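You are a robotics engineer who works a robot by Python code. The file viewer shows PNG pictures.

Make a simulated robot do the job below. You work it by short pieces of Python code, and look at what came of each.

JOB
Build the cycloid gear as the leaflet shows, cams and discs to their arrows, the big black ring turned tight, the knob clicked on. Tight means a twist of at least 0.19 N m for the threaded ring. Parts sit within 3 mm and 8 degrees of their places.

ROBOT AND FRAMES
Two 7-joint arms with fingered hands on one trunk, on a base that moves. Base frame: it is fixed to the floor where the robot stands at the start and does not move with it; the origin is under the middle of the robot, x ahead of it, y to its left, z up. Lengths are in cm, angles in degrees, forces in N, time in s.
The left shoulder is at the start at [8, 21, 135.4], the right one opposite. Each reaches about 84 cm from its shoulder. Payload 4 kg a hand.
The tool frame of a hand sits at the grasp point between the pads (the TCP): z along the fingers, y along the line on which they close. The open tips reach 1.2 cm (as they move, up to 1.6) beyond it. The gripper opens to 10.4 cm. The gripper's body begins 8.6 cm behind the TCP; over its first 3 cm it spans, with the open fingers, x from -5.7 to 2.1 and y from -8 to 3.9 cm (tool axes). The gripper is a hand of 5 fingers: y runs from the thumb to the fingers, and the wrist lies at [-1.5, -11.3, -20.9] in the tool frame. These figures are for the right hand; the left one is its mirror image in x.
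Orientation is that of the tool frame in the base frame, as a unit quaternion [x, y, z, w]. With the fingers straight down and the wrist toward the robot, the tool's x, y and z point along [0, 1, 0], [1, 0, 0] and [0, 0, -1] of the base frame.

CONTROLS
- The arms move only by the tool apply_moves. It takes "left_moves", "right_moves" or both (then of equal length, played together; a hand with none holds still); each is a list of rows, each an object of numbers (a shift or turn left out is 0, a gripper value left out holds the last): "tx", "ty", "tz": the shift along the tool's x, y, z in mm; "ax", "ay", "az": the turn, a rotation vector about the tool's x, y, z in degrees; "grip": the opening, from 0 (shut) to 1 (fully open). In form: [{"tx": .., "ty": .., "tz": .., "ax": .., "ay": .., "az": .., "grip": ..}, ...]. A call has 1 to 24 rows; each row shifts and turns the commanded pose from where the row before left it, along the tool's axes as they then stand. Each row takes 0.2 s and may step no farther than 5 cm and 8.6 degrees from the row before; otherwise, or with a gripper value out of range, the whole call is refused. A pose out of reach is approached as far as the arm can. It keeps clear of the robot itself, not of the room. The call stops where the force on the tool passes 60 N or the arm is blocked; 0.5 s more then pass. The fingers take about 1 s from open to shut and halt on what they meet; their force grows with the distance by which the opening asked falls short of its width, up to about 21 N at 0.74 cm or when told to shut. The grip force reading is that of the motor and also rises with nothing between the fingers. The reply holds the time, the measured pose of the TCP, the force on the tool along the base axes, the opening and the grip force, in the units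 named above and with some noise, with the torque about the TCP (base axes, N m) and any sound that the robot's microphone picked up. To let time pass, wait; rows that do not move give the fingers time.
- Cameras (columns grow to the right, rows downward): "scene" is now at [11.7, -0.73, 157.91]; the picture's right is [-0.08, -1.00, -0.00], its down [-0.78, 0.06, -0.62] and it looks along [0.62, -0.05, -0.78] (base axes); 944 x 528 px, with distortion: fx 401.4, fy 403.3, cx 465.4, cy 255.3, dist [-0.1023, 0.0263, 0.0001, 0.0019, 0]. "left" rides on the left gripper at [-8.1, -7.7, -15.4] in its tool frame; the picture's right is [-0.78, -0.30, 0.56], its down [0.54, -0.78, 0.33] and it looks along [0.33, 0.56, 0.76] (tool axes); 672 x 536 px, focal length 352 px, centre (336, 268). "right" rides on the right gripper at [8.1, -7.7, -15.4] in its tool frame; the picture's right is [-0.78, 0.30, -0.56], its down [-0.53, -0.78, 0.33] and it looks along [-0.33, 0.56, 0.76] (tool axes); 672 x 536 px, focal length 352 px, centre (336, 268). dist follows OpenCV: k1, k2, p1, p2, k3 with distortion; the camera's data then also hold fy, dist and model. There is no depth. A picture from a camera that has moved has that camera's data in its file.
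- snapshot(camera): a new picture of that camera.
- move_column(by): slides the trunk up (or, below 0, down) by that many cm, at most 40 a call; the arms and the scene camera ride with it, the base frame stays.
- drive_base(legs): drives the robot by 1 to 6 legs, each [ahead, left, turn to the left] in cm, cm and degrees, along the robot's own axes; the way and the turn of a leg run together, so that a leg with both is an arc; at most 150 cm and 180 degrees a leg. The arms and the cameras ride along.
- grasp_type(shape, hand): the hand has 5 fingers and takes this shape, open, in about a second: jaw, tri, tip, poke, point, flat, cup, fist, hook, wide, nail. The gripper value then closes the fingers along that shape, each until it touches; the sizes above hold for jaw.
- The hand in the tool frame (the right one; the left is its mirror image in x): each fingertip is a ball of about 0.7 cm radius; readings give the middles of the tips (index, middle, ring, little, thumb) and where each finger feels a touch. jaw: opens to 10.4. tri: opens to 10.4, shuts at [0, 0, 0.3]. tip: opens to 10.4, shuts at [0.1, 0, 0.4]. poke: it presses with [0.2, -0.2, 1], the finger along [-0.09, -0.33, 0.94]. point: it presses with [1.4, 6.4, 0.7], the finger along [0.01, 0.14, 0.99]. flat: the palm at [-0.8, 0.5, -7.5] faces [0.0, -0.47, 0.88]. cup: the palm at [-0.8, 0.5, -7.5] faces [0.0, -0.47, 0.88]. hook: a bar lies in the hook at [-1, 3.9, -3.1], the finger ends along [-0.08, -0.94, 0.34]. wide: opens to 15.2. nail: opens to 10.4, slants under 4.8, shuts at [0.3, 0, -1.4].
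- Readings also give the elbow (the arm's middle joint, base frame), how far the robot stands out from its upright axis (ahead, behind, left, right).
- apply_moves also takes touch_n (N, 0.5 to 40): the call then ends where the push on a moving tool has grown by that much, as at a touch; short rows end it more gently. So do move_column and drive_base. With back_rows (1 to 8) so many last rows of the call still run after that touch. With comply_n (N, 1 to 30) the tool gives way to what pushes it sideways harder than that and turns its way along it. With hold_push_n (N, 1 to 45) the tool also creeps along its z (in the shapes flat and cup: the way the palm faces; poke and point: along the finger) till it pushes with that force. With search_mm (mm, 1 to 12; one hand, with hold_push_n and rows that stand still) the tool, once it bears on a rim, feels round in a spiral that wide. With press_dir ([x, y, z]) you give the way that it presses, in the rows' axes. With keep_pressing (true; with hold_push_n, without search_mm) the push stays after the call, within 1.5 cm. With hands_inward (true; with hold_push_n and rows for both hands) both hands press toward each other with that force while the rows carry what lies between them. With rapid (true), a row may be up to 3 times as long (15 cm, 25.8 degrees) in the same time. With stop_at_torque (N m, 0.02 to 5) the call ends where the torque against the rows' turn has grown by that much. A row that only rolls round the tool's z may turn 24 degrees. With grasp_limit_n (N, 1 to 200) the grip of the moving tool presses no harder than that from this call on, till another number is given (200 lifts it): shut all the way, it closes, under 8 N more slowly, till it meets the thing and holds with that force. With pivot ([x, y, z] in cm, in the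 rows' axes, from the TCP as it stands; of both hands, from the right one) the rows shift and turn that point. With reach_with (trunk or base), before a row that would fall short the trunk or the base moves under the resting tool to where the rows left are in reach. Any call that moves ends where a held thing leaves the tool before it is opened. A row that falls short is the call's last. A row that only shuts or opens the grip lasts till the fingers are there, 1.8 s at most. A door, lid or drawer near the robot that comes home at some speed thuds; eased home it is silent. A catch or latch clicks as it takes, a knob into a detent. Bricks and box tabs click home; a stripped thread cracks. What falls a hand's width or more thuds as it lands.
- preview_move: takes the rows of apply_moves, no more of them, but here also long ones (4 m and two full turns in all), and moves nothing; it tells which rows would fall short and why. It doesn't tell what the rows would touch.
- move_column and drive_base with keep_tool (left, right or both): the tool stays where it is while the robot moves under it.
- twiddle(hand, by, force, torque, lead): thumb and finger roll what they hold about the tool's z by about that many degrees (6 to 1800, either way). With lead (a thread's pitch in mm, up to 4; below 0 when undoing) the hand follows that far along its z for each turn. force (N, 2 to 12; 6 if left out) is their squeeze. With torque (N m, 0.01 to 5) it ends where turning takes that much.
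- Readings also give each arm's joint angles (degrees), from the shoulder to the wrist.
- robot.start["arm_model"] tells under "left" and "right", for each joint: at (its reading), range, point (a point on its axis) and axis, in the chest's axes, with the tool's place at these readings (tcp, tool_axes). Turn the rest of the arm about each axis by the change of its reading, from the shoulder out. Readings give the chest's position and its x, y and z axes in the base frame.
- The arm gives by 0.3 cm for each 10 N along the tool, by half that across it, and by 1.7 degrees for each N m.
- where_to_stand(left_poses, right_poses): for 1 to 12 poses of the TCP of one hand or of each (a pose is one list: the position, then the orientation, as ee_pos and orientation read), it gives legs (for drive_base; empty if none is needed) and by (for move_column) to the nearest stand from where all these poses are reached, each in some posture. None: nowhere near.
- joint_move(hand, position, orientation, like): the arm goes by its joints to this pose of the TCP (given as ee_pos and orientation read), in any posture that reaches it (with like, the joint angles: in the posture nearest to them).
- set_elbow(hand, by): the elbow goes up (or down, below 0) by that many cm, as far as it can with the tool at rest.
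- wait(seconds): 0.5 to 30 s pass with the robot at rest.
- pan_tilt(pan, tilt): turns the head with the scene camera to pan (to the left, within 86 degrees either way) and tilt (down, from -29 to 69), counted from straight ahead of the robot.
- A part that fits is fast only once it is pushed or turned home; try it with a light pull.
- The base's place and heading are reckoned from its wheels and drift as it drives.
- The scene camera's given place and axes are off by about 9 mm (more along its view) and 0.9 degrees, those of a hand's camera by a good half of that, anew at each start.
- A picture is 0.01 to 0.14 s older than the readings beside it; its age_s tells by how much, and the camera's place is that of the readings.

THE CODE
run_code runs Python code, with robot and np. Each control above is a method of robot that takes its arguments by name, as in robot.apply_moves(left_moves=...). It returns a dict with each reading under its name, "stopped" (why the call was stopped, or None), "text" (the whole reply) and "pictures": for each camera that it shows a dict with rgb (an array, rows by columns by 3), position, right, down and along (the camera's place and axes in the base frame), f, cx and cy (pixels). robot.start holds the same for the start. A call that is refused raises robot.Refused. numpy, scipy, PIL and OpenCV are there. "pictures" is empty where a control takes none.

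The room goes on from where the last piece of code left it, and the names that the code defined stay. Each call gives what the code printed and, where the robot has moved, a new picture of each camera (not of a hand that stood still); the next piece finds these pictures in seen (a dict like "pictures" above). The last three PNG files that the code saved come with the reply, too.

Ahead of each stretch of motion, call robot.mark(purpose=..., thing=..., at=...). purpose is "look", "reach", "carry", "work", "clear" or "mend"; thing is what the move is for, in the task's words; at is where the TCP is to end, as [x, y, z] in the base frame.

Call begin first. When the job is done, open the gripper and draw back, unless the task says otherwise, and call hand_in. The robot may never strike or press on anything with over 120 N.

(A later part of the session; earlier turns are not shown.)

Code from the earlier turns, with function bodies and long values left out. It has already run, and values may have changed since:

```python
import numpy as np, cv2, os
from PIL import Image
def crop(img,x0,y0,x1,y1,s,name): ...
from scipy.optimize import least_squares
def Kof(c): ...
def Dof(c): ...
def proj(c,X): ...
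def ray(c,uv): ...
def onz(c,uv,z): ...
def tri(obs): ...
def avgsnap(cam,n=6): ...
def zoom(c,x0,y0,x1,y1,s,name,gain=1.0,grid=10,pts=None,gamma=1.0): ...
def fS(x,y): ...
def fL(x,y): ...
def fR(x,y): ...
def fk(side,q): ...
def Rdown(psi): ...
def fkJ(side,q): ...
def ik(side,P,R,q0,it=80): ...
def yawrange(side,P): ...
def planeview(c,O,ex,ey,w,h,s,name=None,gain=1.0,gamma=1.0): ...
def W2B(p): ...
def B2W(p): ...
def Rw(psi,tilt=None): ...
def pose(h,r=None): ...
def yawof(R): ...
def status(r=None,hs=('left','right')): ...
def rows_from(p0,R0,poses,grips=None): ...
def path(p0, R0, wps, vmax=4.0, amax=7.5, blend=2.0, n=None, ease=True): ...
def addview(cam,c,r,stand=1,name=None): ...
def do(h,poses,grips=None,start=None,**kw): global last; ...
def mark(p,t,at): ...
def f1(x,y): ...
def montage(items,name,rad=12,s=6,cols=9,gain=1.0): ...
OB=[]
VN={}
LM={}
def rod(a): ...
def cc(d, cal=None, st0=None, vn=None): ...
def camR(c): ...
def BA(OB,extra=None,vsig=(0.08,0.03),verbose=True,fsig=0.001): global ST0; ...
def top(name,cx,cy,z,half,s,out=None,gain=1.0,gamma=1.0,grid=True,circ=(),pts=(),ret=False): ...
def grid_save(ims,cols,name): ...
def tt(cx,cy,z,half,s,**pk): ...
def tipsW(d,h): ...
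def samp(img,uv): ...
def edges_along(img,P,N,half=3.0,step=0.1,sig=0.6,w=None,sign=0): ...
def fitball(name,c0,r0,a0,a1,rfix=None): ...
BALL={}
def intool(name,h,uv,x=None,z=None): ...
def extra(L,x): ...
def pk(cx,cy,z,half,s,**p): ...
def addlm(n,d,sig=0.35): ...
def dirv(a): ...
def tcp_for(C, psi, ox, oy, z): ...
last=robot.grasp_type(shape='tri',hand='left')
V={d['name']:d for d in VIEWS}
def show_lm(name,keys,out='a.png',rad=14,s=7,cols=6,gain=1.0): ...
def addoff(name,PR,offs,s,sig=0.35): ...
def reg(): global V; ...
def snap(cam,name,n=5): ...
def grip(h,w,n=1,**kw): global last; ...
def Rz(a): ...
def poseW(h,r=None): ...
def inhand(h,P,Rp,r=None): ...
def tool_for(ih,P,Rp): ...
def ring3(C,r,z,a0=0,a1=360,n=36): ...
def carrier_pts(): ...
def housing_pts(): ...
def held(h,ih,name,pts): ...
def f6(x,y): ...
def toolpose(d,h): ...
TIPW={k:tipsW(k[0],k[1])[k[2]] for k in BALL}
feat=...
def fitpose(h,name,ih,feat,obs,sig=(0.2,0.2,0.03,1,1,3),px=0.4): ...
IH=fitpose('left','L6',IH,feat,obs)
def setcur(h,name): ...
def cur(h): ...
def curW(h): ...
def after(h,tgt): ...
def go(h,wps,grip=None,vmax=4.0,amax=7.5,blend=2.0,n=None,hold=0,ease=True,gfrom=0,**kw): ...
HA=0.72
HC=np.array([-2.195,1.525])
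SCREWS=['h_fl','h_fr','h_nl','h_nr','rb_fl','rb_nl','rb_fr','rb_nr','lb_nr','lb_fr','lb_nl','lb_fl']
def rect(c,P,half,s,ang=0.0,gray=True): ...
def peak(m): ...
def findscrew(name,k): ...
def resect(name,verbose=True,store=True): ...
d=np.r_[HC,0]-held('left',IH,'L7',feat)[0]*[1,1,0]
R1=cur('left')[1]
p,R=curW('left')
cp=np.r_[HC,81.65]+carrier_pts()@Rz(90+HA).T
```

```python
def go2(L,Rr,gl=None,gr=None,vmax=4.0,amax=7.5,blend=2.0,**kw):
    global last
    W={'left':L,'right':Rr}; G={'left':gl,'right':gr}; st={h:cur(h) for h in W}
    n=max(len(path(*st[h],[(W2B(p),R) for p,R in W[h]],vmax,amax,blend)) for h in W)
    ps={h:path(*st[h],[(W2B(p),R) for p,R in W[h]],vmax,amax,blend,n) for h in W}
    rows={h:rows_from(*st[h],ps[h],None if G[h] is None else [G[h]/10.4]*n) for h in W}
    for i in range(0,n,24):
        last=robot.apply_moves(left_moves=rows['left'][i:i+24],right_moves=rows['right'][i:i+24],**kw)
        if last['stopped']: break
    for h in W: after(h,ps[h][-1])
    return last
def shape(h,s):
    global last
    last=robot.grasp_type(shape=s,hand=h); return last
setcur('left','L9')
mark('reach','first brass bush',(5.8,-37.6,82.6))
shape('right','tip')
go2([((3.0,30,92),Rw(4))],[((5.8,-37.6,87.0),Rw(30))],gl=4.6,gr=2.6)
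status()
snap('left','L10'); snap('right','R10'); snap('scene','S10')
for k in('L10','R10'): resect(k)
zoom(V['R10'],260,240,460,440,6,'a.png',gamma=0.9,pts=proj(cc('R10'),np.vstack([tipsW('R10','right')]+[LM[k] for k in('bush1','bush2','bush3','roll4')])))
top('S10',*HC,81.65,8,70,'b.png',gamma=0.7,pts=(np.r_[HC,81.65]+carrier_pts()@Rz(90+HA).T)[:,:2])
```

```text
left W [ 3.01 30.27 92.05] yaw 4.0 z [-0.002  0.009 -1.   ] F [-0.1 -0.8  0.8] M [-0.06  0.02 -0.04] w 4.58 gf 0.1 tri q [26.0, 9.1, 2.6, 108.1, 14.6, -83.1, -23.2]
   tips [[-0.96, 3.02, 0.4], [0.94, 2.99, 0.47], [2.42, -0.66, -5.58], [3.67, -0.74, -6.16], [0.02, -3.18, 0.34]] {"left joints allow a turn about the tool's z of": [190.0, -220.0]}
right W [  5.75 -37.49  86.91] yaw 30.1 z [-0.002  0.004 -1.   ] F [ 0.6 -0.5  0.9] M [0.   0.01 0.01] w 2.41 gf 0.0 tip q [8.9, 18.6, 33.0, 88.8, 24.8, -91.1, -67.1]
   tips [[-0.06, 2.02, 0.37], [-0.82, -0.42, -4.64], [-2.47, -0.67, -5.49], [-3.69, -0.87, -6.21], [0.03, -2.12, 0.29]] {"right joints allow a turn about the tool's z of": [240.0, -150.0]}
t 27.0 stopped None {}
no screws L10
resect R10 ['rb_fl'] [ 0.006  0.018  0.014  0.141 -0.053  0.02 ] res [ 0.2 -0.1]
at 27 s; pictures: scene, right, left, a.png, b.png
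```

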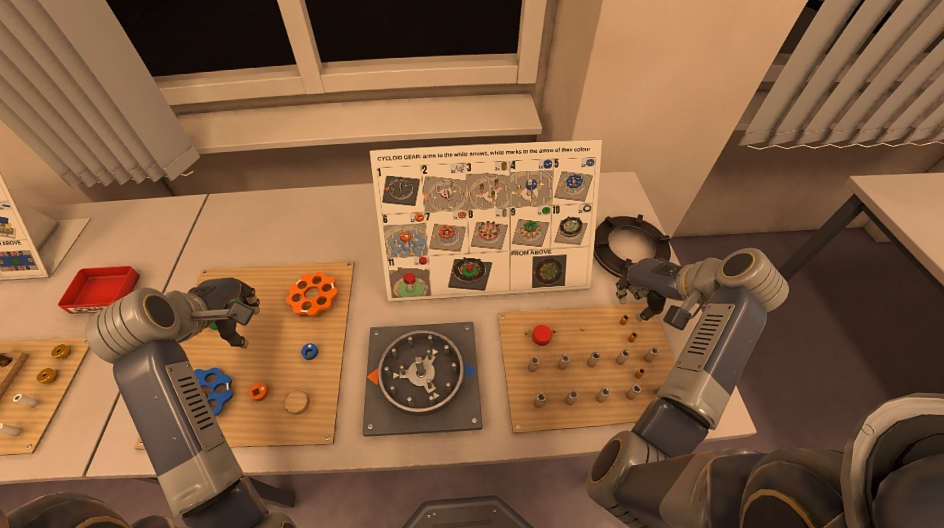

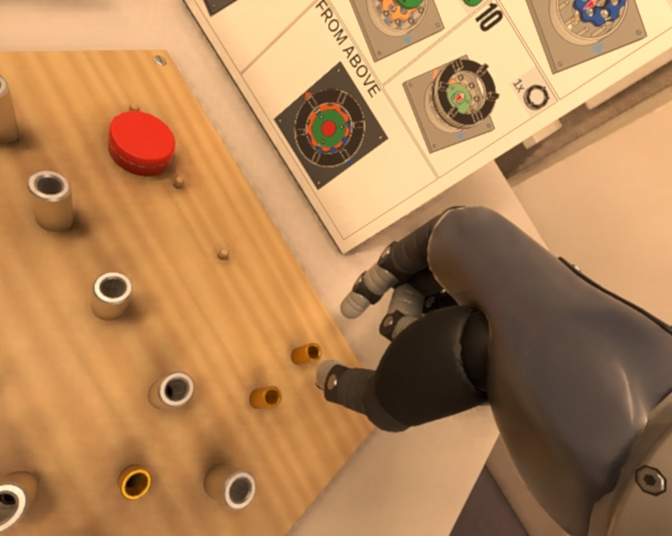

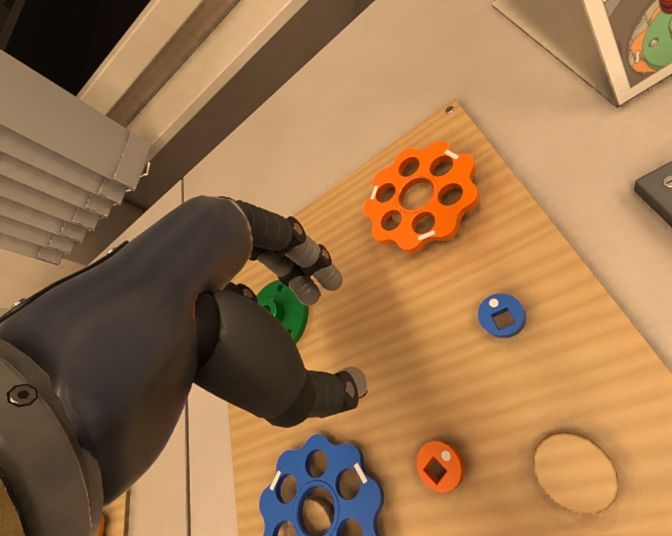

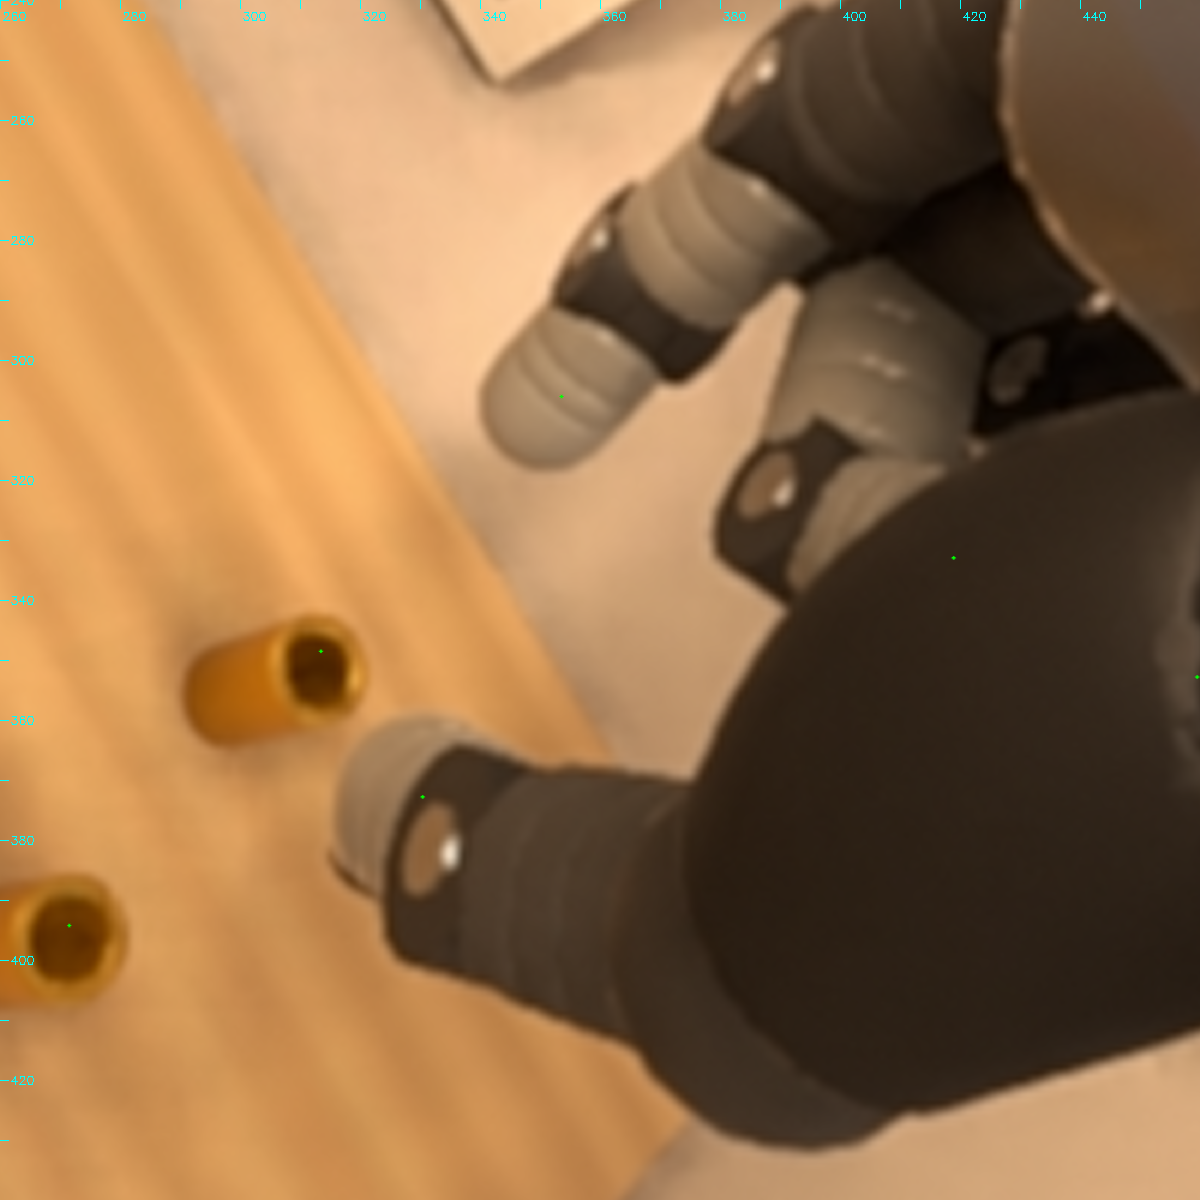

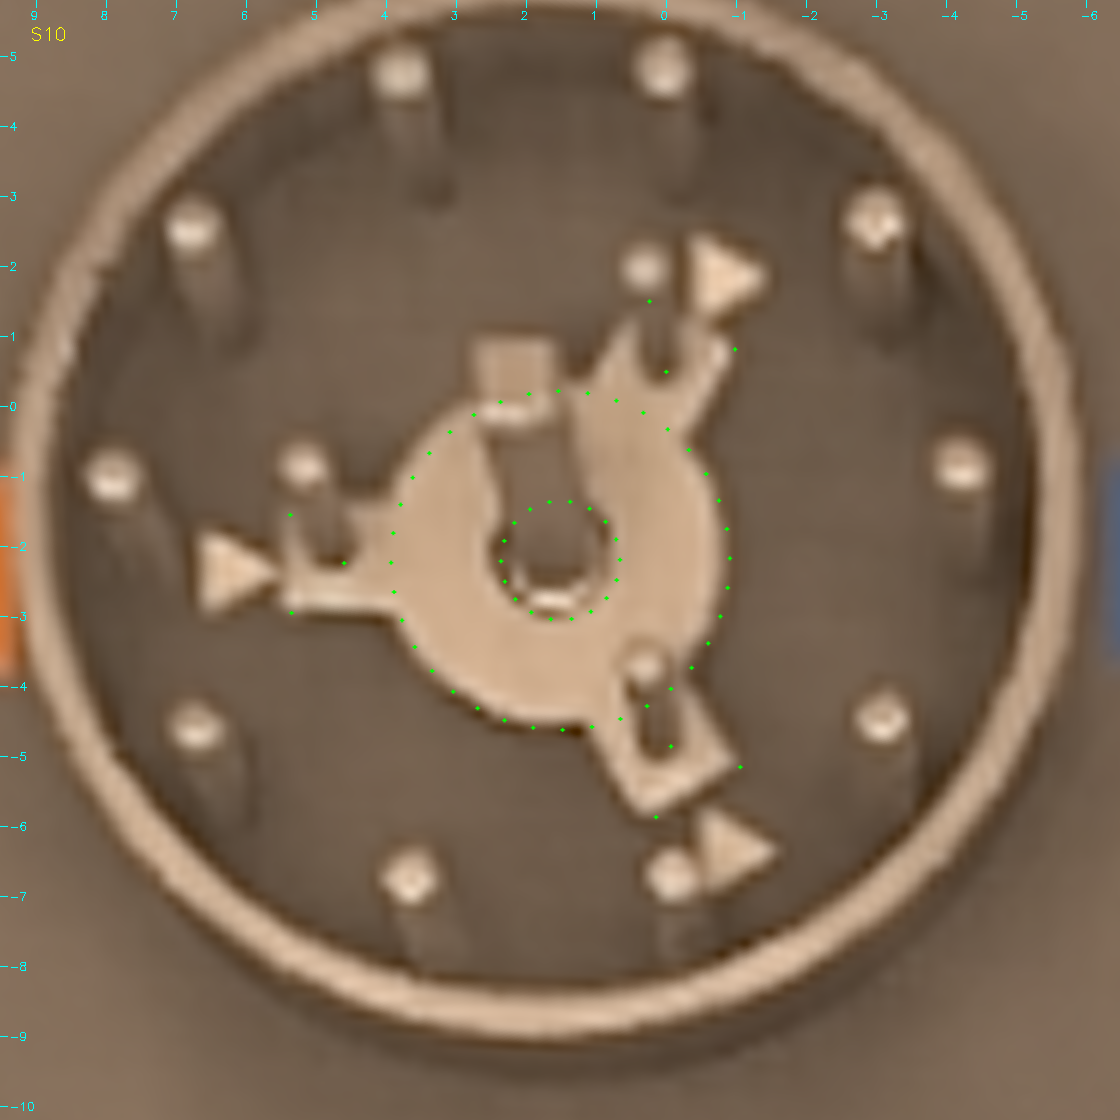

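```python
def fitring(name,P,r,a0=0,a1=360,sign=0,w=(1,1,1),half=2.5,fixr=False,n=48,sig=0.6):
    c=cc(name) if isinstance(name,str) else name; x=np.array([P[0],P[1],r],float); z=P[2]
    for it in range(4):
        X=ring3(x[:2],x[2],z,a0,a1,n); Xo=ring3(x[:2],x[2]+0.01,z,a0,a1,n)
        U=proj(c,X); T=proj(c,X+np.cross([0,0,1],Xo-X))-U; N=np.c_[T[:,1],-T[:,0]]; N/=np.linalg.norm(N,axis=1)[:,None]
        N*=np.sign(np.sum(N*(proj(c,Xo)-U),1))[:,None]
        E,m,ok=edges_along(c['f32'],U,N,half=half if it<2 else min(half,1.5),w=w,sign=sign,sig=sig)
        ok&=m>0.15*np.percentile(m,80)
        if ok.sum()<6: return None
        Q=onz(c,E[ok],z)
        f=lambda y:np.r_[np.linalg.norm(Q[:,:2]-y[:2],axis=1)-y[2],(y[2]-r)*(30 if fixr else 0.01)]
        x=least_squares(f,x,loss='soft_l1',f_scale=0.015).x
    return np.r_[x[:2],z],x[2],np.median(abs(f(x)[:-1])),E[ok]
ROLL={}
for i in range(5):
    ROLL[i+1]=np.array([-1.93+0.055*i*1.1,-18.51-5.5*i,83.9]); ROLL[i+6]=np.array([-8.48+0.055*i*1.1,-18.55-5.5*i,83.9])
items=[];RO={}
for nm in('R1','R3','R10'):
    c=cc(nm)
    for k,P,r_ in [('ro%d'%i,ROLL[i],0.48) for i in ROLL]+[('bu1',[5.85,-37.6,82.85],0.39),('bu2',[2.12,-38.18,82.85],0.39),('bu3',[-4.8,-37.54,82.85],0.39)]:
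        uv=proj(c,P)[0]
        if not(14<uv[0]<658 and 14<uv[1]<522): continue
        f=fitring(nm,P,r_,sign=1,half=3.5)
        if f is None: continue
        RO[nm,k]=proj(c,f[0])[0]; print(nm,k,f[0],'r %.3f e %.3f'%f[1:3]); items.append((nm+k,V[nm],uv,np.vstack([f[3],RO[nm,k]])))
montage(items,'a.png',rad=20,s=4,cols=9)
for k,a,b in(('A',(376,658),(303,466)),('B',(672,461),(646,268)),('C',(645,882),(646,665))):
    print(k,tri([(cc('L9'),f6(*a)),(cc('S10'),pk(*HC,81.65,8,70,S10=b)['S10'])]))
for k,a,b in(('q',(1001,663),(961,467)),('q2',(910,385),(876,221)),('q3',(672,1128),(670,875)),('sh',(453,628),(514,380))):
    print(k,tri([(cc('L9'),f6(*a)),(cc('S10'),pk(*HC,81.65,8,70,S10=b)['S10'])]))
```

```text
R1 ro1 [ -1.938 -18.478  83.9  ] r 0.497 e 0.009
R1 ro2 [ -1.864 -23.996  83.9  ] r 0.470 e 0.009
R1 ro7 [ -8.403 -24.065  83.9  ] r 0.474 e 0.008
R1 ro3 [ -1.819 -29.509  83.9  ] r 0.471 e 0.000
R1 ro8 [ -8.34  -29.602  83.9  ] r 0.477 e 0.008
R1 ro4 [ -1.771 -35.007  83.9  ] r 0.466 e 0.001
R1 ro9 [ -8.283 -35.09   83.9  ] r 0.487 e 0.002
R1 ro5 [ -1.708 -40.507  83.9  ] r 0.454 e 0.002
R1 ro10 [ -8.218 -40.588  83.9  ] r 0.468 e 0.009
R1 bu1 [  6.043 -37.77   82.85 ] r 0.371 e 0.014
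R1 bu2 [  2.271 -38.311  82.85 ] r 0.366 e 0.012
R1 bu3 [ -4.792 -37.51   82.85 ] r 0.376 e 0.011
R3 ro1 [ -1.926 -18.473  83.9  ] r 0.512 e 0.007
R3 ro2 [ -1.856 -23.988  83.9  ] r 0.493 e 0.008
R3 ro7 [ -8.389 -24.07   83.9  ] r 0.499 e 0.007
R3 ro3 [ -1.805 -29.515  83.9  ] r 0.487 e 0.008
R3 ro8 [ -8.328 -29.607  83.9  ] r 0.495 e 0.007
R3 ro4 [ -1.741 -35.014  83.9  ] r 0.471 e 0.001
R3 ro9 [ -8.262 -35.107  83.9  ] r 0.501 e 0.008
R3 ro5 [ -1.675 -40.53   83.9  ] r 0.467 e 0.001
R3 ro10 [ -8.189 -40.614  83.9  ] r 0.485 e 0.009
R3 bu1 [  6.035 -37.726  82.85 ] r 0.356 e 0.022
R3 bu2 [  2.271 -38.295  82.85 ] r 0.368 e 0.011
R3 bu3 [ -4.775 -37.488  82.85 ] r 0.379 e 0.008
R10 ro2 [ -1.888 -23.974  83.9  ] r 0.535 e 0.004
R10 ro3 [ -1.826 -29.53   83.9  ] r 0.530 e 0.004
R10 ro4 [ -1.762 -35.078  83.9  ] r 0.531 e 0.001
R10 ro5 [ -1.701 -40.616  83.9  ] r 0.533 e 0.003
R10 bu1 [  5.899 -37.859  82.85 ] r 0.391 e 0.012
R10 bu2 [  2.211 -38.382  82.85 ] r 0.395 e 0.007
R10 bu3 [ -4.784 -37.608  82.85 ] r 0.430 e 0.004
A (array([-2.196,  4.723, 84.866]), [array([0.1, 0.1]), array([-0. , -0.1])])
B (array([ 0.471,  0.044, 84.881]), [array([-0.1, -0.1]), array([0. , 0.1])])
C (array([-4.926,  0.048, 84.898]), [array([0. , 0.1]), array([-0., -0.])])
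q (array([-2.121, -4.245, 84.604]), [array([-0.1, -0.2]), array([0. , 0.1])])
q2 (array([ 1.33 , -3.066, 84.483]), [array([0.1, 0.3]), array([-0. , -0.1])])
q3 (array([-7.677, -0.271, 84.508]), [array([-0.3, -0.4]), array([0.1, 0.1])])
sh (array([-2.166,  1.571, 87.348]), [array([-0.3, -0.6]), array([0.1, 0.2])])
at 27 s; pictures: a.png
```

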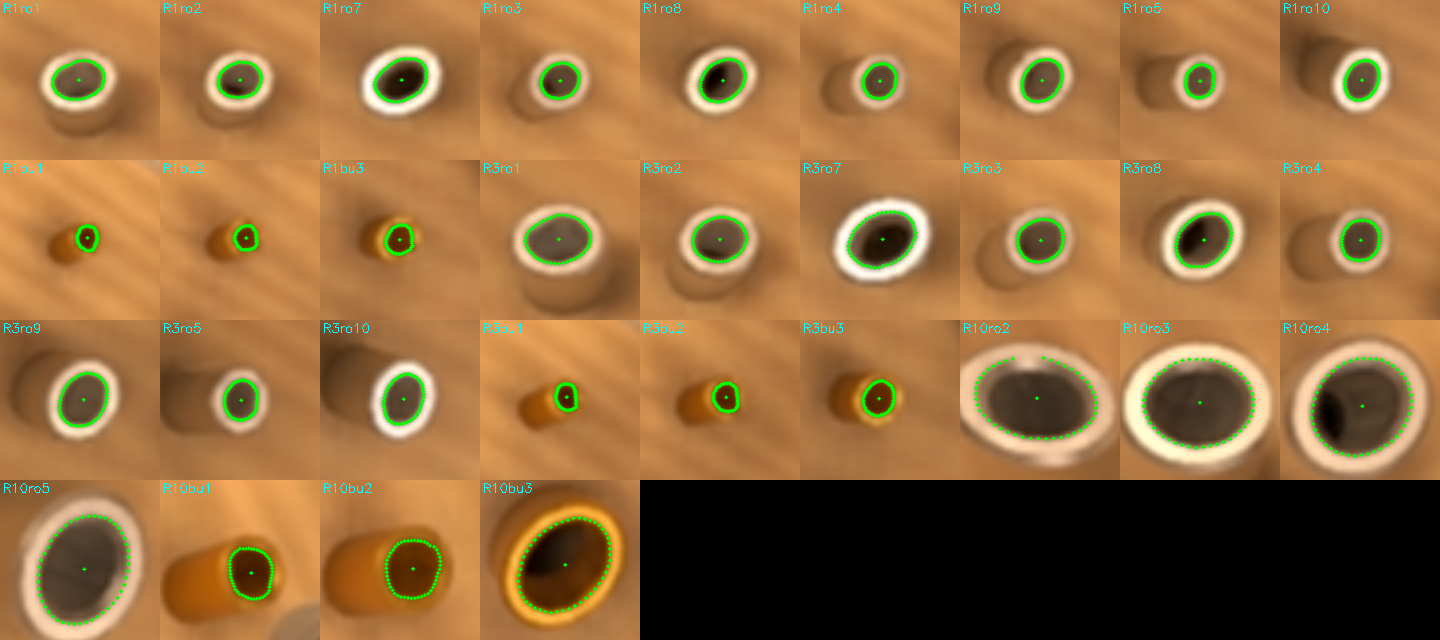

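```python
def scenefix(name):
    a=V['S3']['f32'].mean(2)[140:300,380:600].astype(np.float32); b=V[name]['f32'].mean(2)[140:300,380:600].astype(np.float32)
    sh,q=cv2.phaseCorrelate(a,b,cv2.createHanningWindow(a.shape[::-1],cv2.CV_32F))
    d=V[name]
    if np.hypot(*sh)<0.5:
        for k in('position','right','down','along'): d[k]=V['S3'][k]
        d.pop('_R',None); VN[name]=VN['S3']; d['cx']=V['S3']['cx']+sh[0]; d['cy']=V['S3']['cy']+sh[1]
    print('scene shift',np.round(sh,2))
scenefix('S10')
OB[:]=[o for o in OB if not(o[1].startswith(('roll','bush','q')) and o[0][0]=='R')]
ren={'roll2':'ro2','roll4':'ro4','roll8':'ro8','bush1':'bu1','bush2':'bu2','bush3':'bu3'}
OB[:]=[(o[0],ren.get(o[1],o[1]),o[2],o[3]) for o in OB]
for (nm,k),uv in RO.items(): OB.append((nm,k,uv,0.2 if k[0]=='r' else 0.6))
for k,a,b in(('cA2',(376,658),(303,466)),('cB2',(672,461),(646,268)),('cC2',(645,882),(646,665)),('q0',(1001,663),(961,467)),('q36',(910,385),(876,221)),('q288',(672,1128),(670,875))):
    OB.append(('L9',k,f6(*a),0.35)); OB.append(('S3',k,pk(*HC,81.65,8,70,S10=b)['S10'],0.4))
OB.append(('L9','shaft',f6(453,628),0.35))
for k,a in(('q0',(702,514)),('q36',(609,165)),('q288',(269,1156))): OB.append(('L8',k,f6(*a),0.4))
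x,E=fitball('R10',(351.5,307),11.2,50,220); BALL['R10','right',0]=x; TIPW['R10','right',0]=tipsW('R10','right')[0]
def extra(L,x):
    out=[]
    for pre,s_ in((('h_',),0.01),(('rb_','lb_'),0.01),(('ro',),0.01),(('bu',),0.01),(('q',),0.03),(('cA2','cB2','cC2'),0.02)):
        z=np.array([L[k][2] for k in L if k.startswith(pre)]); out.append((z-z.mean())/s_)
    for (nm,h,i),b in BALL.items():
        ci=['scene','left','right'].index(V[nm]['cam'])
        vn=VN.get(nm,np.zeros(6)) if ci else np.zeros(6)
        c=cc(nm,x[9*ci:9*ci+9],x[27:30],VNF[nm])
        out.append((proj(c,TIPW[nm,h,i])[0]-b[:2])/(2.0 if ci else 1.2))
    return np.concatenate(out)
def runBA(verbose=True):
    global VNF,TIPW
    VNF={k[0]:VN.get(k[0],np.zeros(6)).copy() for k in BALL}; TIPW={k:tipsW(k[0],k[1])[k[2]] for k in BALL}
    BA(OB,extra,vsig=(0.035,0.065),verbose=verbose)
runBA()
for k,b in BALL.items(): print(k,(proj(cc(k[0]),tipsW(k[0],k[1])[k[2]])[0]-b[:2]).round(1))
```

```text
scene shift [0.53 0.02]
scene [-0.384 -0.272 -0.086  0.263  0.108 -0.517 -0.     0.009 -0.038] sd [0.118 0.113 0.079 0.16  0.152 0.137]
left [ 0.298  0.077 -0.272  0.336  0.248 -0.549  0.     0.066 -0.001] sd [0.08  0.076 0.073 0.056 0.05  0.091]
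right [ 0.012 -0.729 -0.385 -0.253 -0.188 -0.211 -0.    -0.172 -0.099] sd [0.122 0.113 0.089 0.075 0.075 0.109]
st0 [-0.317  0.744  0.816]
L0 17 med 0.14 rms 0.16 [ 0.002  0.005 -0.009  0.044 -0.013  0.037]
L1 3 med 0.10 rms 0.12 [-0.007  0.007 -0.007  0.05   0.008 -0.016]
L2 12 med 0.09 rms 0.13 [-0.011 -0.01  -0.015 -0.016  0.002 -0.019]
L3 7 med 0.08 rms 0.11 [ 0.005 -0.     0.017 -0.052  0.022  0.015]
L4 8 med 0.09 rms 0.14 [-0.009 -0.019 -0.015 -0.017  0.061  0.022]
L5 4 med 0.08 rms 0.10 [ 0.02   0.009  0.021 -0.016 -0.066 -0.027]
L6 5 med 0.04 rms 0.06 [-0.001 -0.003  0.012 -0.047  0.063  0.013]
L7 4 med 0.11 rms 0.11 [-0.002  0.003 -0.012  0.02  -0.022  0.   ]
L8 6 med 0.08 rms 0.14 [ 0.008  0.012  0.008  0.051 -0.013 -0.012]
L9 12 med 0.05 rms 0.15 [-0.002  0.002 -0.004  0.028 -0.026 -0.026]
R0 6 med 0.11 rms 0.16 [-0.009 -0.003  0.003 -0.004  0.022 -0.013]
R1 16 med 0.06 rms 0.13 [ 0.005 -0.016 -0.036 -0.036  0.027 -0.03 ]
R10 8 med 0.05 rms 0.22 [-0.001  0.015  0.015  0.045 -0.033  0.037]
R3 16 med 0.04 rms 0.12 [ 0.006 -0.002  0.014 -0.002 -0.028 -0.004]
S0 10 med 0.27 rms 0.29 [ 0.003 -0.013 -0.006 -0.036 -0.009 -0.006]
S1 18 med 0.10 rms 0.16 [-0.002  0.004 -0.004  0.02   0.002  0.015]
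S3 31 med 0.13 rms 0.18 [ 0.001  0.009  0.011  0.018 -0.002 -0.013]
h_fl [ 6.31 10.27 81.42] [0.06 0.06 0.09]
h_fr [ 6.52 -7.11 81.42] [0.06 0.05 0.08]
h_nr [-10.85  -7.34  81.42] [0.06 0.06 0.08]
h_nl [-11.07  10.06  81.42] [0.06 0.07 0.08]
rb_fl [  8.9  -14.38  80.62] [0.06 0.05 0.09]
rb_nl [-12.08 -14.6   80.62] [0.07 0.07 0.09]
rb_nr [-11.73 -44.65  80.62] [0.1  0.09 0.09]
lb_nr [-12.44  17.34  80.62] [0.06 0.07 0.09]
lb_fl [23.1  50.65 80.62] [0.12 0.12 0.09]
lb_nl [-12.8   50.32  80.62] [0.1  0.11 0.09]
lb_fr [23.5  17.77 80.62] [0.08 0.07 0.09]
rb_fr [  9.23 -44.37  80.62] [0.09 0.09 0.09]
c_hole [-6.91 22.46 82.33] [0.07 0.08 0.12]
c_A [-6.85 25.56 85.41] [0.07 0.08 0.11]
c_B [-4.33 20.83 85.43] [0.07 0.07 0.11]
c_C [-9.69 21.05 85.37] [0.06 0.08 0.1 ]
shaft [-2.28  1.46 87.5 ] [0.06 0.06 0.09]
q180 [-2.35  7.27 84.7 ] [0.06 0.06 0.1 ]
q144 [ 1.07  6.22 84.7 ] [0.06 0.06 0.1 ]
q216 [-5.73  6.13 84.7 ] [0.06 0.06 0.1 ]
ro2 [ -1.96 -24.03  84.12] [0.07 0.06 0.1 ]
ro4 [ -1.83 -35.03  84.12] [0.08 0.06 0.1 ]
ro8 [ -8.4  -29.63  84.12] [0.07 0.06 0.1 ]
bu1 [  6.01 -37.86  82.76] [0.11 0.08 0.17]
bu2 [  2.26 -38.4   82.77] [0.1  0.08 0.17]
bu3 [ -4.82 -37.61  82.77] [0.08 0.08 0.17]
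ro1 [ -2.02 -18.52  84.12] [0.06 0.06 0.1 ]
ro7 [ -8.47 -24.11  84.12] [0.07 0.06 0.1 ]
ro3 [ -1.89 -29.53  84.12] [0.07 0.06 0.1 ]
ro9 [ -8.34 -35.12  84.12] [0.08 0.07 0.1 ]
ro5 [ -1.76 -40.54  84.12] [0.09 0.07 0.1 ]
ro10 [ -8.26 -40.62  84.12] [0.09 0.08 0.1 ]
cA2 [-2.29  4.63 85.01] [0.06 0.08 0.11]
cB2 [ 0.36 -0.04 85.01] [0.06 0.07 0.11]
cC2 [-5.01 -0.02 85.01] [0.06 0.07 0.11]
q0 [-2.2  -4.32 84.69] [0.06 0.06 0.1 ]
q36 [ 1.2  -3.15 84.69] [0.06 0.06 0.1 ]
q288 [-7.77 -0.39 84.69] [0.06 0.07 0.09]
('L3', 'left', 0) [ 0.1 -0.1]
('L1', 'left', 0) [0.4 0.6]
('L1', 'left', 1) [-0.7 -0.5]
('L1', 'left', 2) [-2.3 -0.1]
('R3', 'right', 0) [-0.1  0.3]
('R3', 'right', 1) [-1.3  0. ]
('S3', 'left', 0) [0.2 0.8]
('S2', 'left', 0) [-0.1 -0.2]
('L4', 'left', 0) [-1.1 -0.8]
('L4', 'left', 1) [1.5 0.4]
('R10', 'right', 0) [ 0.6 -0. ]
at 27 s; pictures: none, as the robot has not moved
```

```python
HC=np.mean([LM[k][:2] for k in('h_fl','h_fr','h_nl','h_nr')],0); print(HC)
ZB=80.52; ZF=81.32
setcur('right','R10'); print(curW('right')[0])
B1=np.array([5.97,-37.86])
go('right',[((*B1,84.6),Rw(30)),((*B1,82.55),Rw(30))],vmax=1.8,blend=0.3)
grip('right',0,grasp_limit_n=8)
status(hs=['right'])
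snap('right','R11'); resect('R11'); print(toolpose('R11','right')[0])
def cyl_pts(r=0.55,H=2.25): return np.vstack([ring3((0,0),r,0,n=16),ring3((0,0),r,-H,n=16)])
zoom(V['R11'],290,280,400,390,10,'a.png',gamma=0.9,pts=proj(cc('R11'),np.r_[B1,82.77]+cyl_pts()))
```

```text
[-2.273  1.471]
[  5.796 -37.471  86.818]
right W [  5.91 -37.88  82.81] yaw 30.1 z [ 0.006 -0.005 -1.   ] F [-0.6  0.4 -0.3] M [-0.04  0.01  0.04] w 0.02 gf 8.0 tip q [9.3, 16.7, 33.1, 82.6, 25.9, -83.9, -71.3]
   tips [[0.23, 0.3, 0.34], [-1.0, -0.45, -4.98], [-2.54, -0.74, -5.71], [-3.53, -0.77, -6.36], [-0.03, -0.63, 0.27]] {'right_mean force': [-0.01, 0.06, 0.11], "right joints allow a turn about the tool's z of": [230.0, -130.0]}
t 29.9 stopped None {}
no screws R11
[  6.017 -37.964  82.651]
at 30 s; pictures: scene, right, a.png
```

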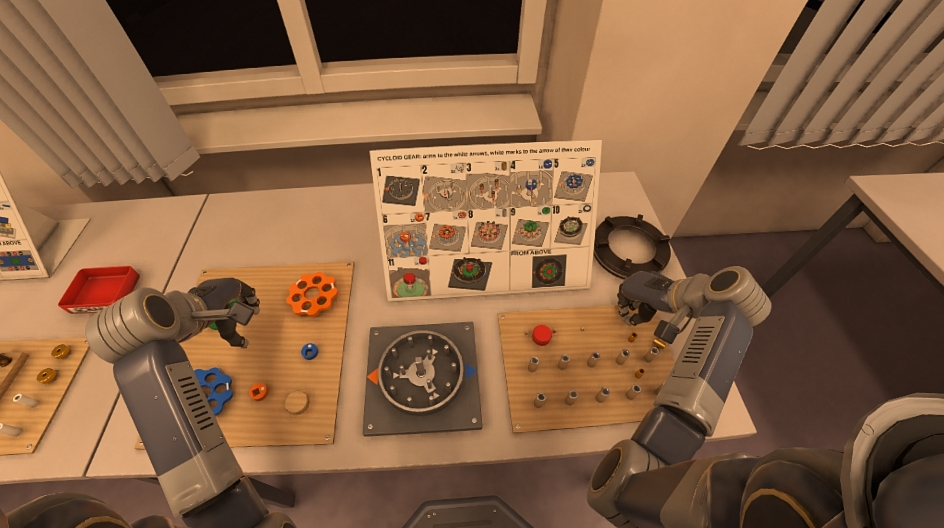

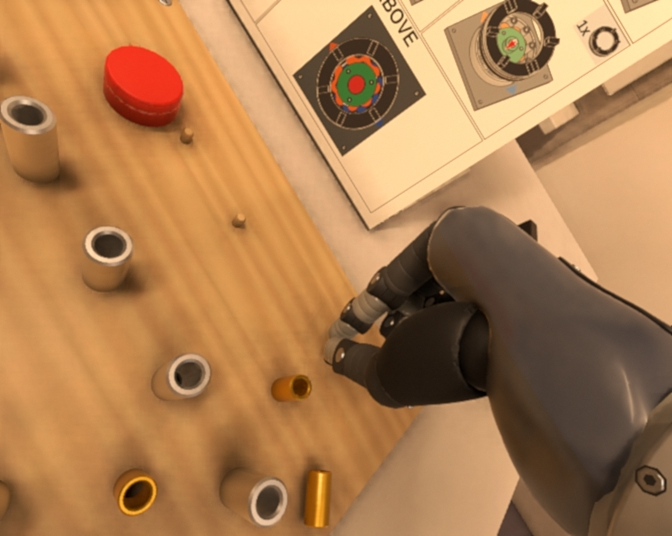

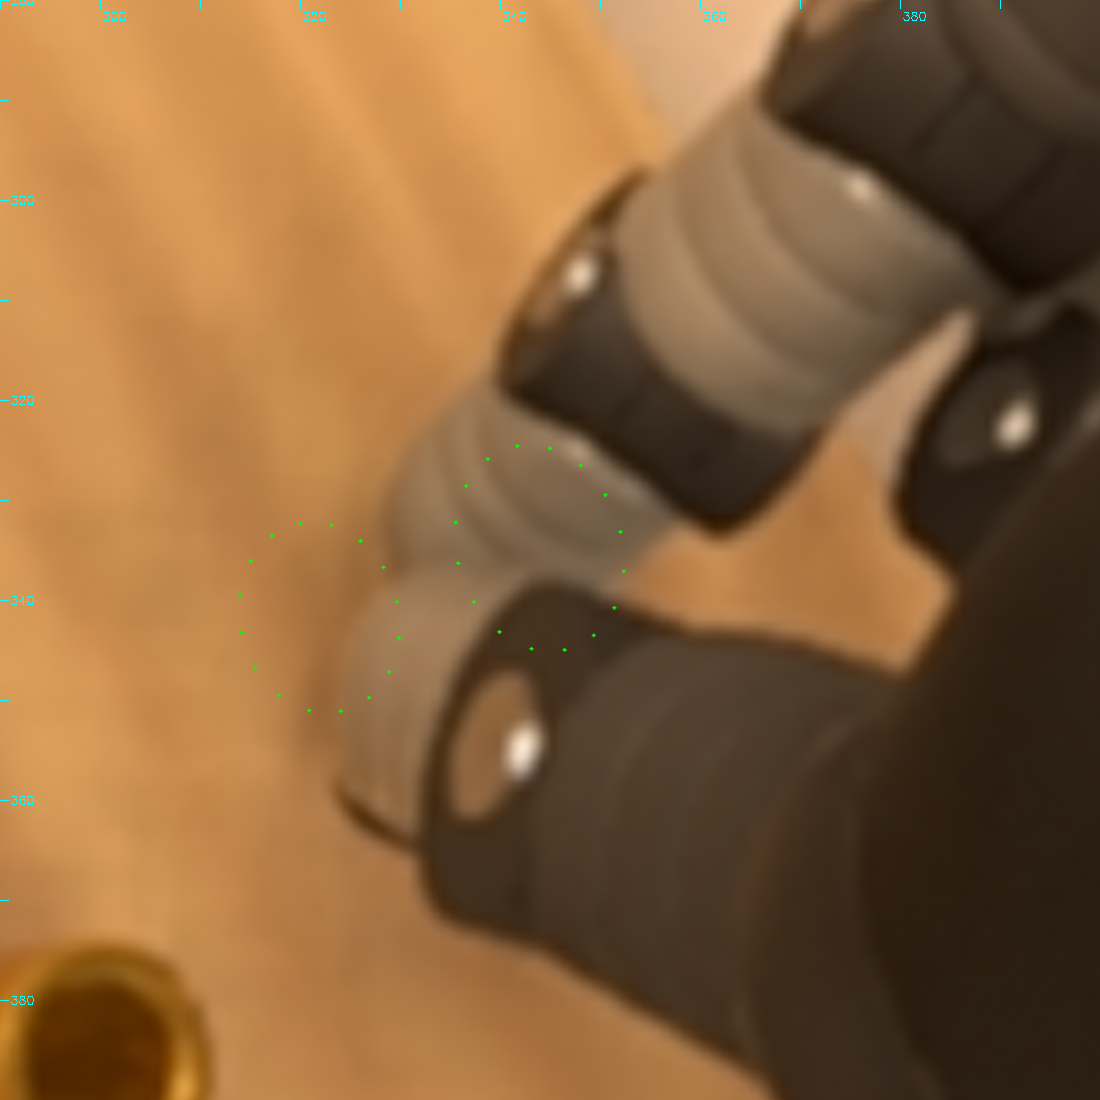

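```python
snap('right','R12'); snap('scene','S12'); scenefix('S12'); scenefix('S3')
grid_save([top(k,0,-41,81.07,7,50) for k in('R11','R12','S12','R10')],2,'a.png')
print(last['text'])
Image.fromarray(V['R12']['rgb']).save('b.png')
```

```text
scene shift [0.51 0.01]
scene shift [0.5 0. ]
clock: 29.9
left_ee_pos: [75.57, 26.71, 92.01]
left_orientation: [0.569, 0.822, 0.003, -0.003]
left_contact_force: [0.1, -0.5, -0.1]
left_mean force: [0.13, 0.12, 0.05]
left_moment: [0.0, 0.03, 0.0]
left_gripper_width: 4.58
left_finger_force: 0.1
left_shape: tri
left_fingertips: [[-0.96, 3.02, 0.4], [0.94, 2.99, 0.47], [2.42, -0.66, -5.58], [3.67, -0.74, -6.16], [0.02, -3.18, 0.34]]
left_joint angles: [25.9, 9.1, 2.6, 108.1, 14.6, -83.1, -23.2]
left_elbow: [46.46, 5.46, 97.5]
right_ee_pos: [97.78, -37.71, 82.81]
right_orientation: [0.369, 0.93, 0.0, 0.004]
right_contact_force: [-0.7, 0.2, -0.3]
right_mean force: [-0.01, 0.06, 0.11]
right_moment: [-0.04, 0.0, 0.04]
right_gripper_width: 0.02
right_finger_force: 8.0
right_shape: tip
right_fingertips: [[0.23, 0.3, 0.34], [-1.0, -0.45, -4.98], [-2.54, -0.74, -5.71], [-3.53, -0.77, -6.36], [-0.03, -0.63, 0.27]]
right_joint angles: [9.3, 16.7, 33.1, 82.6, 25.9, -83.9, -71.3]
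right_elbow: [63.93, -34.28, 98.24]
right joints allow a turn about the tool's z of: [230.0, -130.0]
trunk travel left (down, up): [-65.0, 19.0]
robot x, y, heading: [43.3, -19.1, 17.9]
stands out: [51.4, 27.0, 40.0, 47.0]
chest position: [43.58, -18.96, 127.46]
chest axes: [[0.9524, 0.3049, -0.0019], [-0.3049, 0.9524, 0.0001], [0.0019, 0.0005, 1.0]]
head pan, tilt: [-4.6, 51.5]
at 30 s; pictures: a.png, b.png
```

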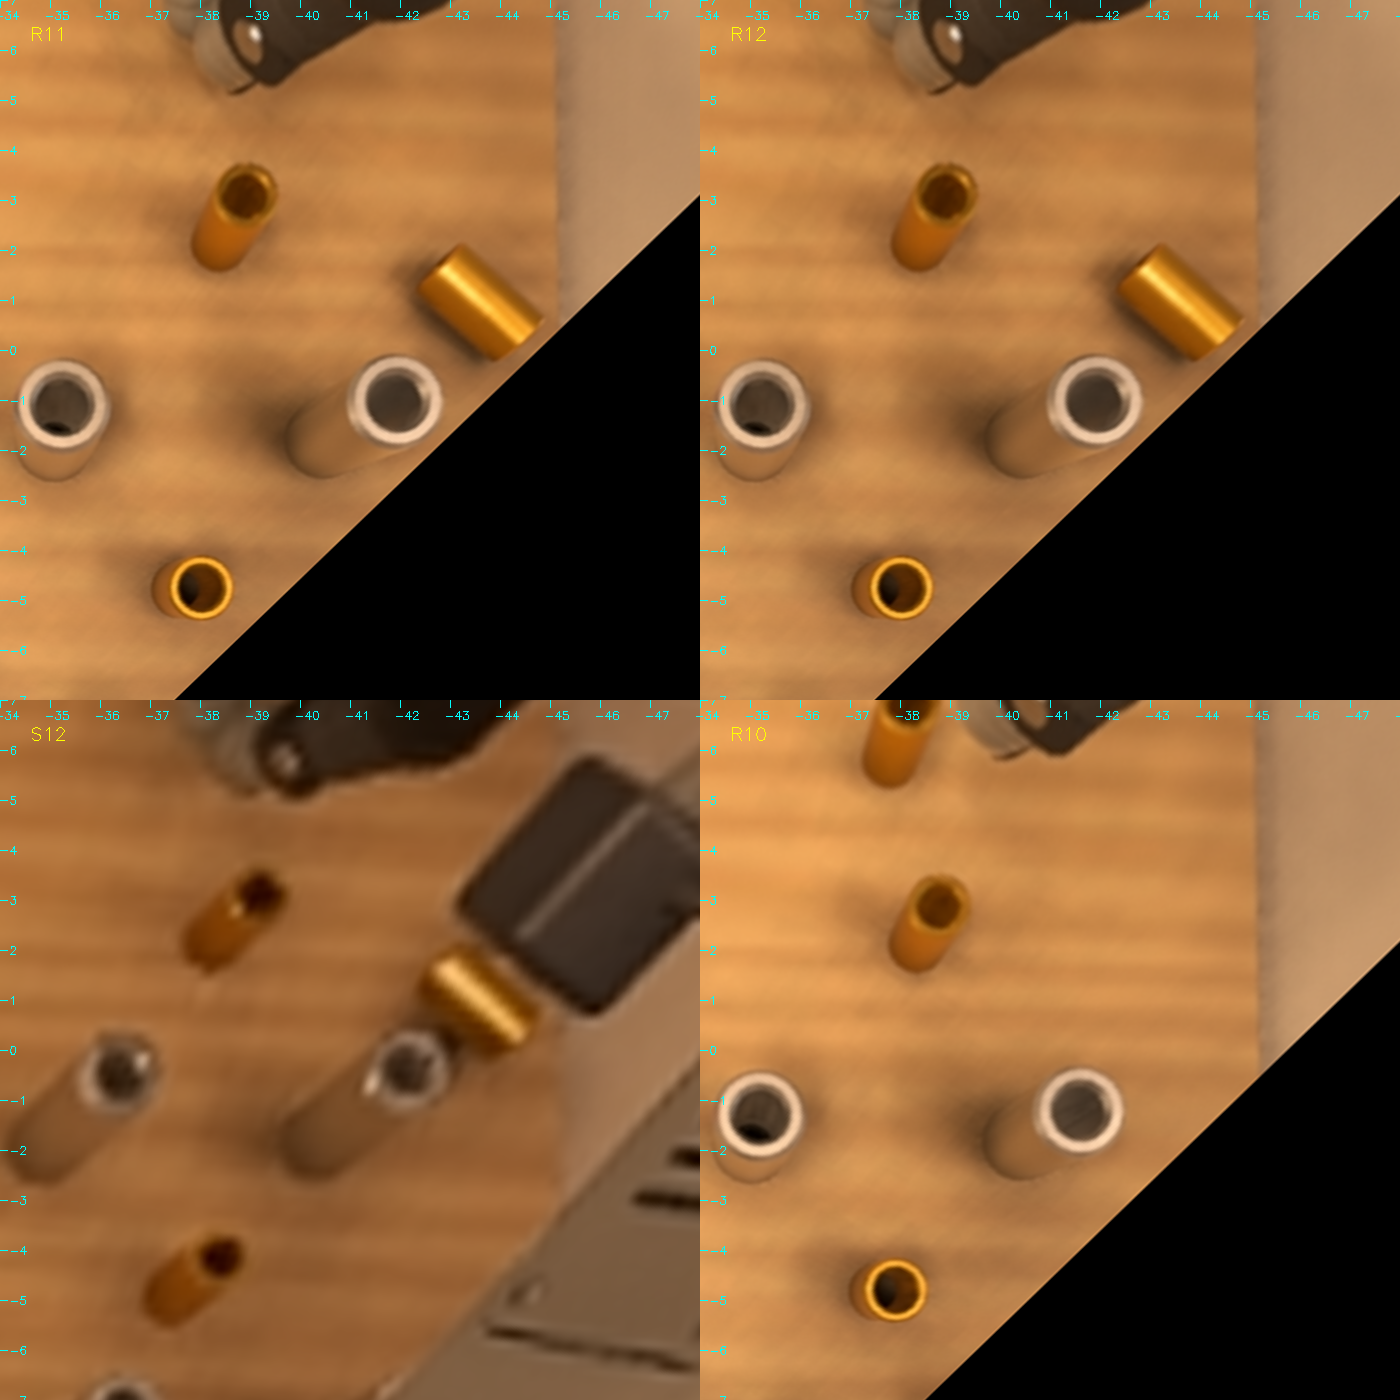

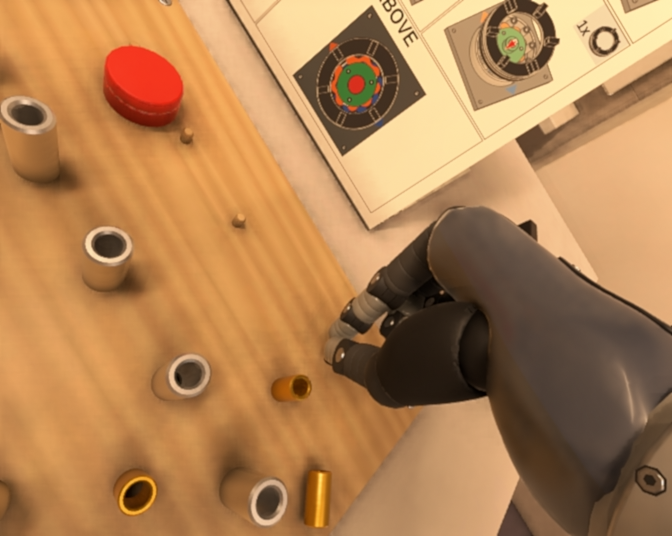

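```python
def scenefix(name):
    a=V['S3']['f32'].mean(2)[140:300,380:620].astype(np.float32); b=V[name]['f32'].mean(2)[140:300,380:620].astype(np.float32)
    sh,q=cv2.phaseCorrelate(a,b,cv2.createHanningWindow(a.shape[::-1],cv2.CV_32F))
    d=V[name]
    if np.hypot(*sh)<1.0:
        for k in('position','right','down','along'): d[k]=V['S3'][k]
        d.pop('_R',None); VN[name]=VN['S3']; d['cx']=V['S3']['cx']+sh[0]; d['cy']=V['S3']['cy']+sh[1]
    print('scene shift',np.round(sh,2))
V['S3']['cx']=V['S1']['cx']; V['S3']['cy']=V['S1']['cy']
scenefix('S12'); scenefix('S10')
for nm,pts_ in(('R10',[('thumb IP',(331.5,381.5),0.95),('idx DIP',(358.3,280),0.75),('idx PIP',(385.5,252.5),0.85),('mid DIP',(387.5,320.5),-0.1),('ring PIP',(429.5,301.5),-1.75)]),
               ('R11',[('thumb IP',(339.3,354.5),0.95),('idx DIP',(346,308),0.9),('mid DIP',(389,321),-0.2)])):
    for n,uv,x in pts_: print(nm,n,intool(nm,'right',uv,x=x))
for n,uv,x in [('thumb IP',(351.5,394.5),-0.95),('idx PIP',(294.5,223),-1.7)]: print('L5',n,intool('L5','left',uv,x=x))
# tool-frame side views of the hand (plane x=0)
def side(name,h,x=0.0,s=70):
    p,R=toolpose(name,h); im=planeview(cc(name),p+R@np.array([x,-7,-8.]),R[:,1],R[:,2],14,10.5,s,None,gamma=0.7).copy()
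    for k in range(-7,8): cv2.line(im,(int((k+7)*s),0),(int((k+7)*s),im.shape[0]),(0,160,160),1); cv2.putText(im,str(k),(int((k+7)*s)+2,12),0,0.4,(0,255,255),1)
    for k in range(-8,3): cv2.line(im,(0,int((k+8)*s)),(im.shape[1],int((k+8)*s)),(0,160,160),1); cv2.putText(im,str(k),(2,int((k+8)*s)-2),0,0.4,(0,255,255),1)
    return im
grid_save([side('R10','right',s=55),side('R11','right',s=55),side('L3','left',s=55),side('L10','left',s=55)],2,'a.png')
```

```text
scene shift [0.01 0.02]
scene shift [0.03 0.03]
R10 thumb IP [ 0.95  -3.152 -1.933]
R10 idx DIP [ 0.75   2.995 -0.839]
R10 idx PIP [ 0.85   3.962 -2.926]
R10 mid DIP [-0.1    0.215 -3.323]
R10 ring PIP [-1.75   2.091 -4.028]
R11 thumb IP [ 0.95  -1.84  -1.833]
R11 idx DIP [ 0.9    1.033 -0.837]
R11 mid DIP [-0.2    0.249 -3.308]
L5 thumb IP [-0.95  -4.191 -1.676]
L5 idx PIP [-1.7    4.859 -3.206]
at 30 s; pictures: a.png
```

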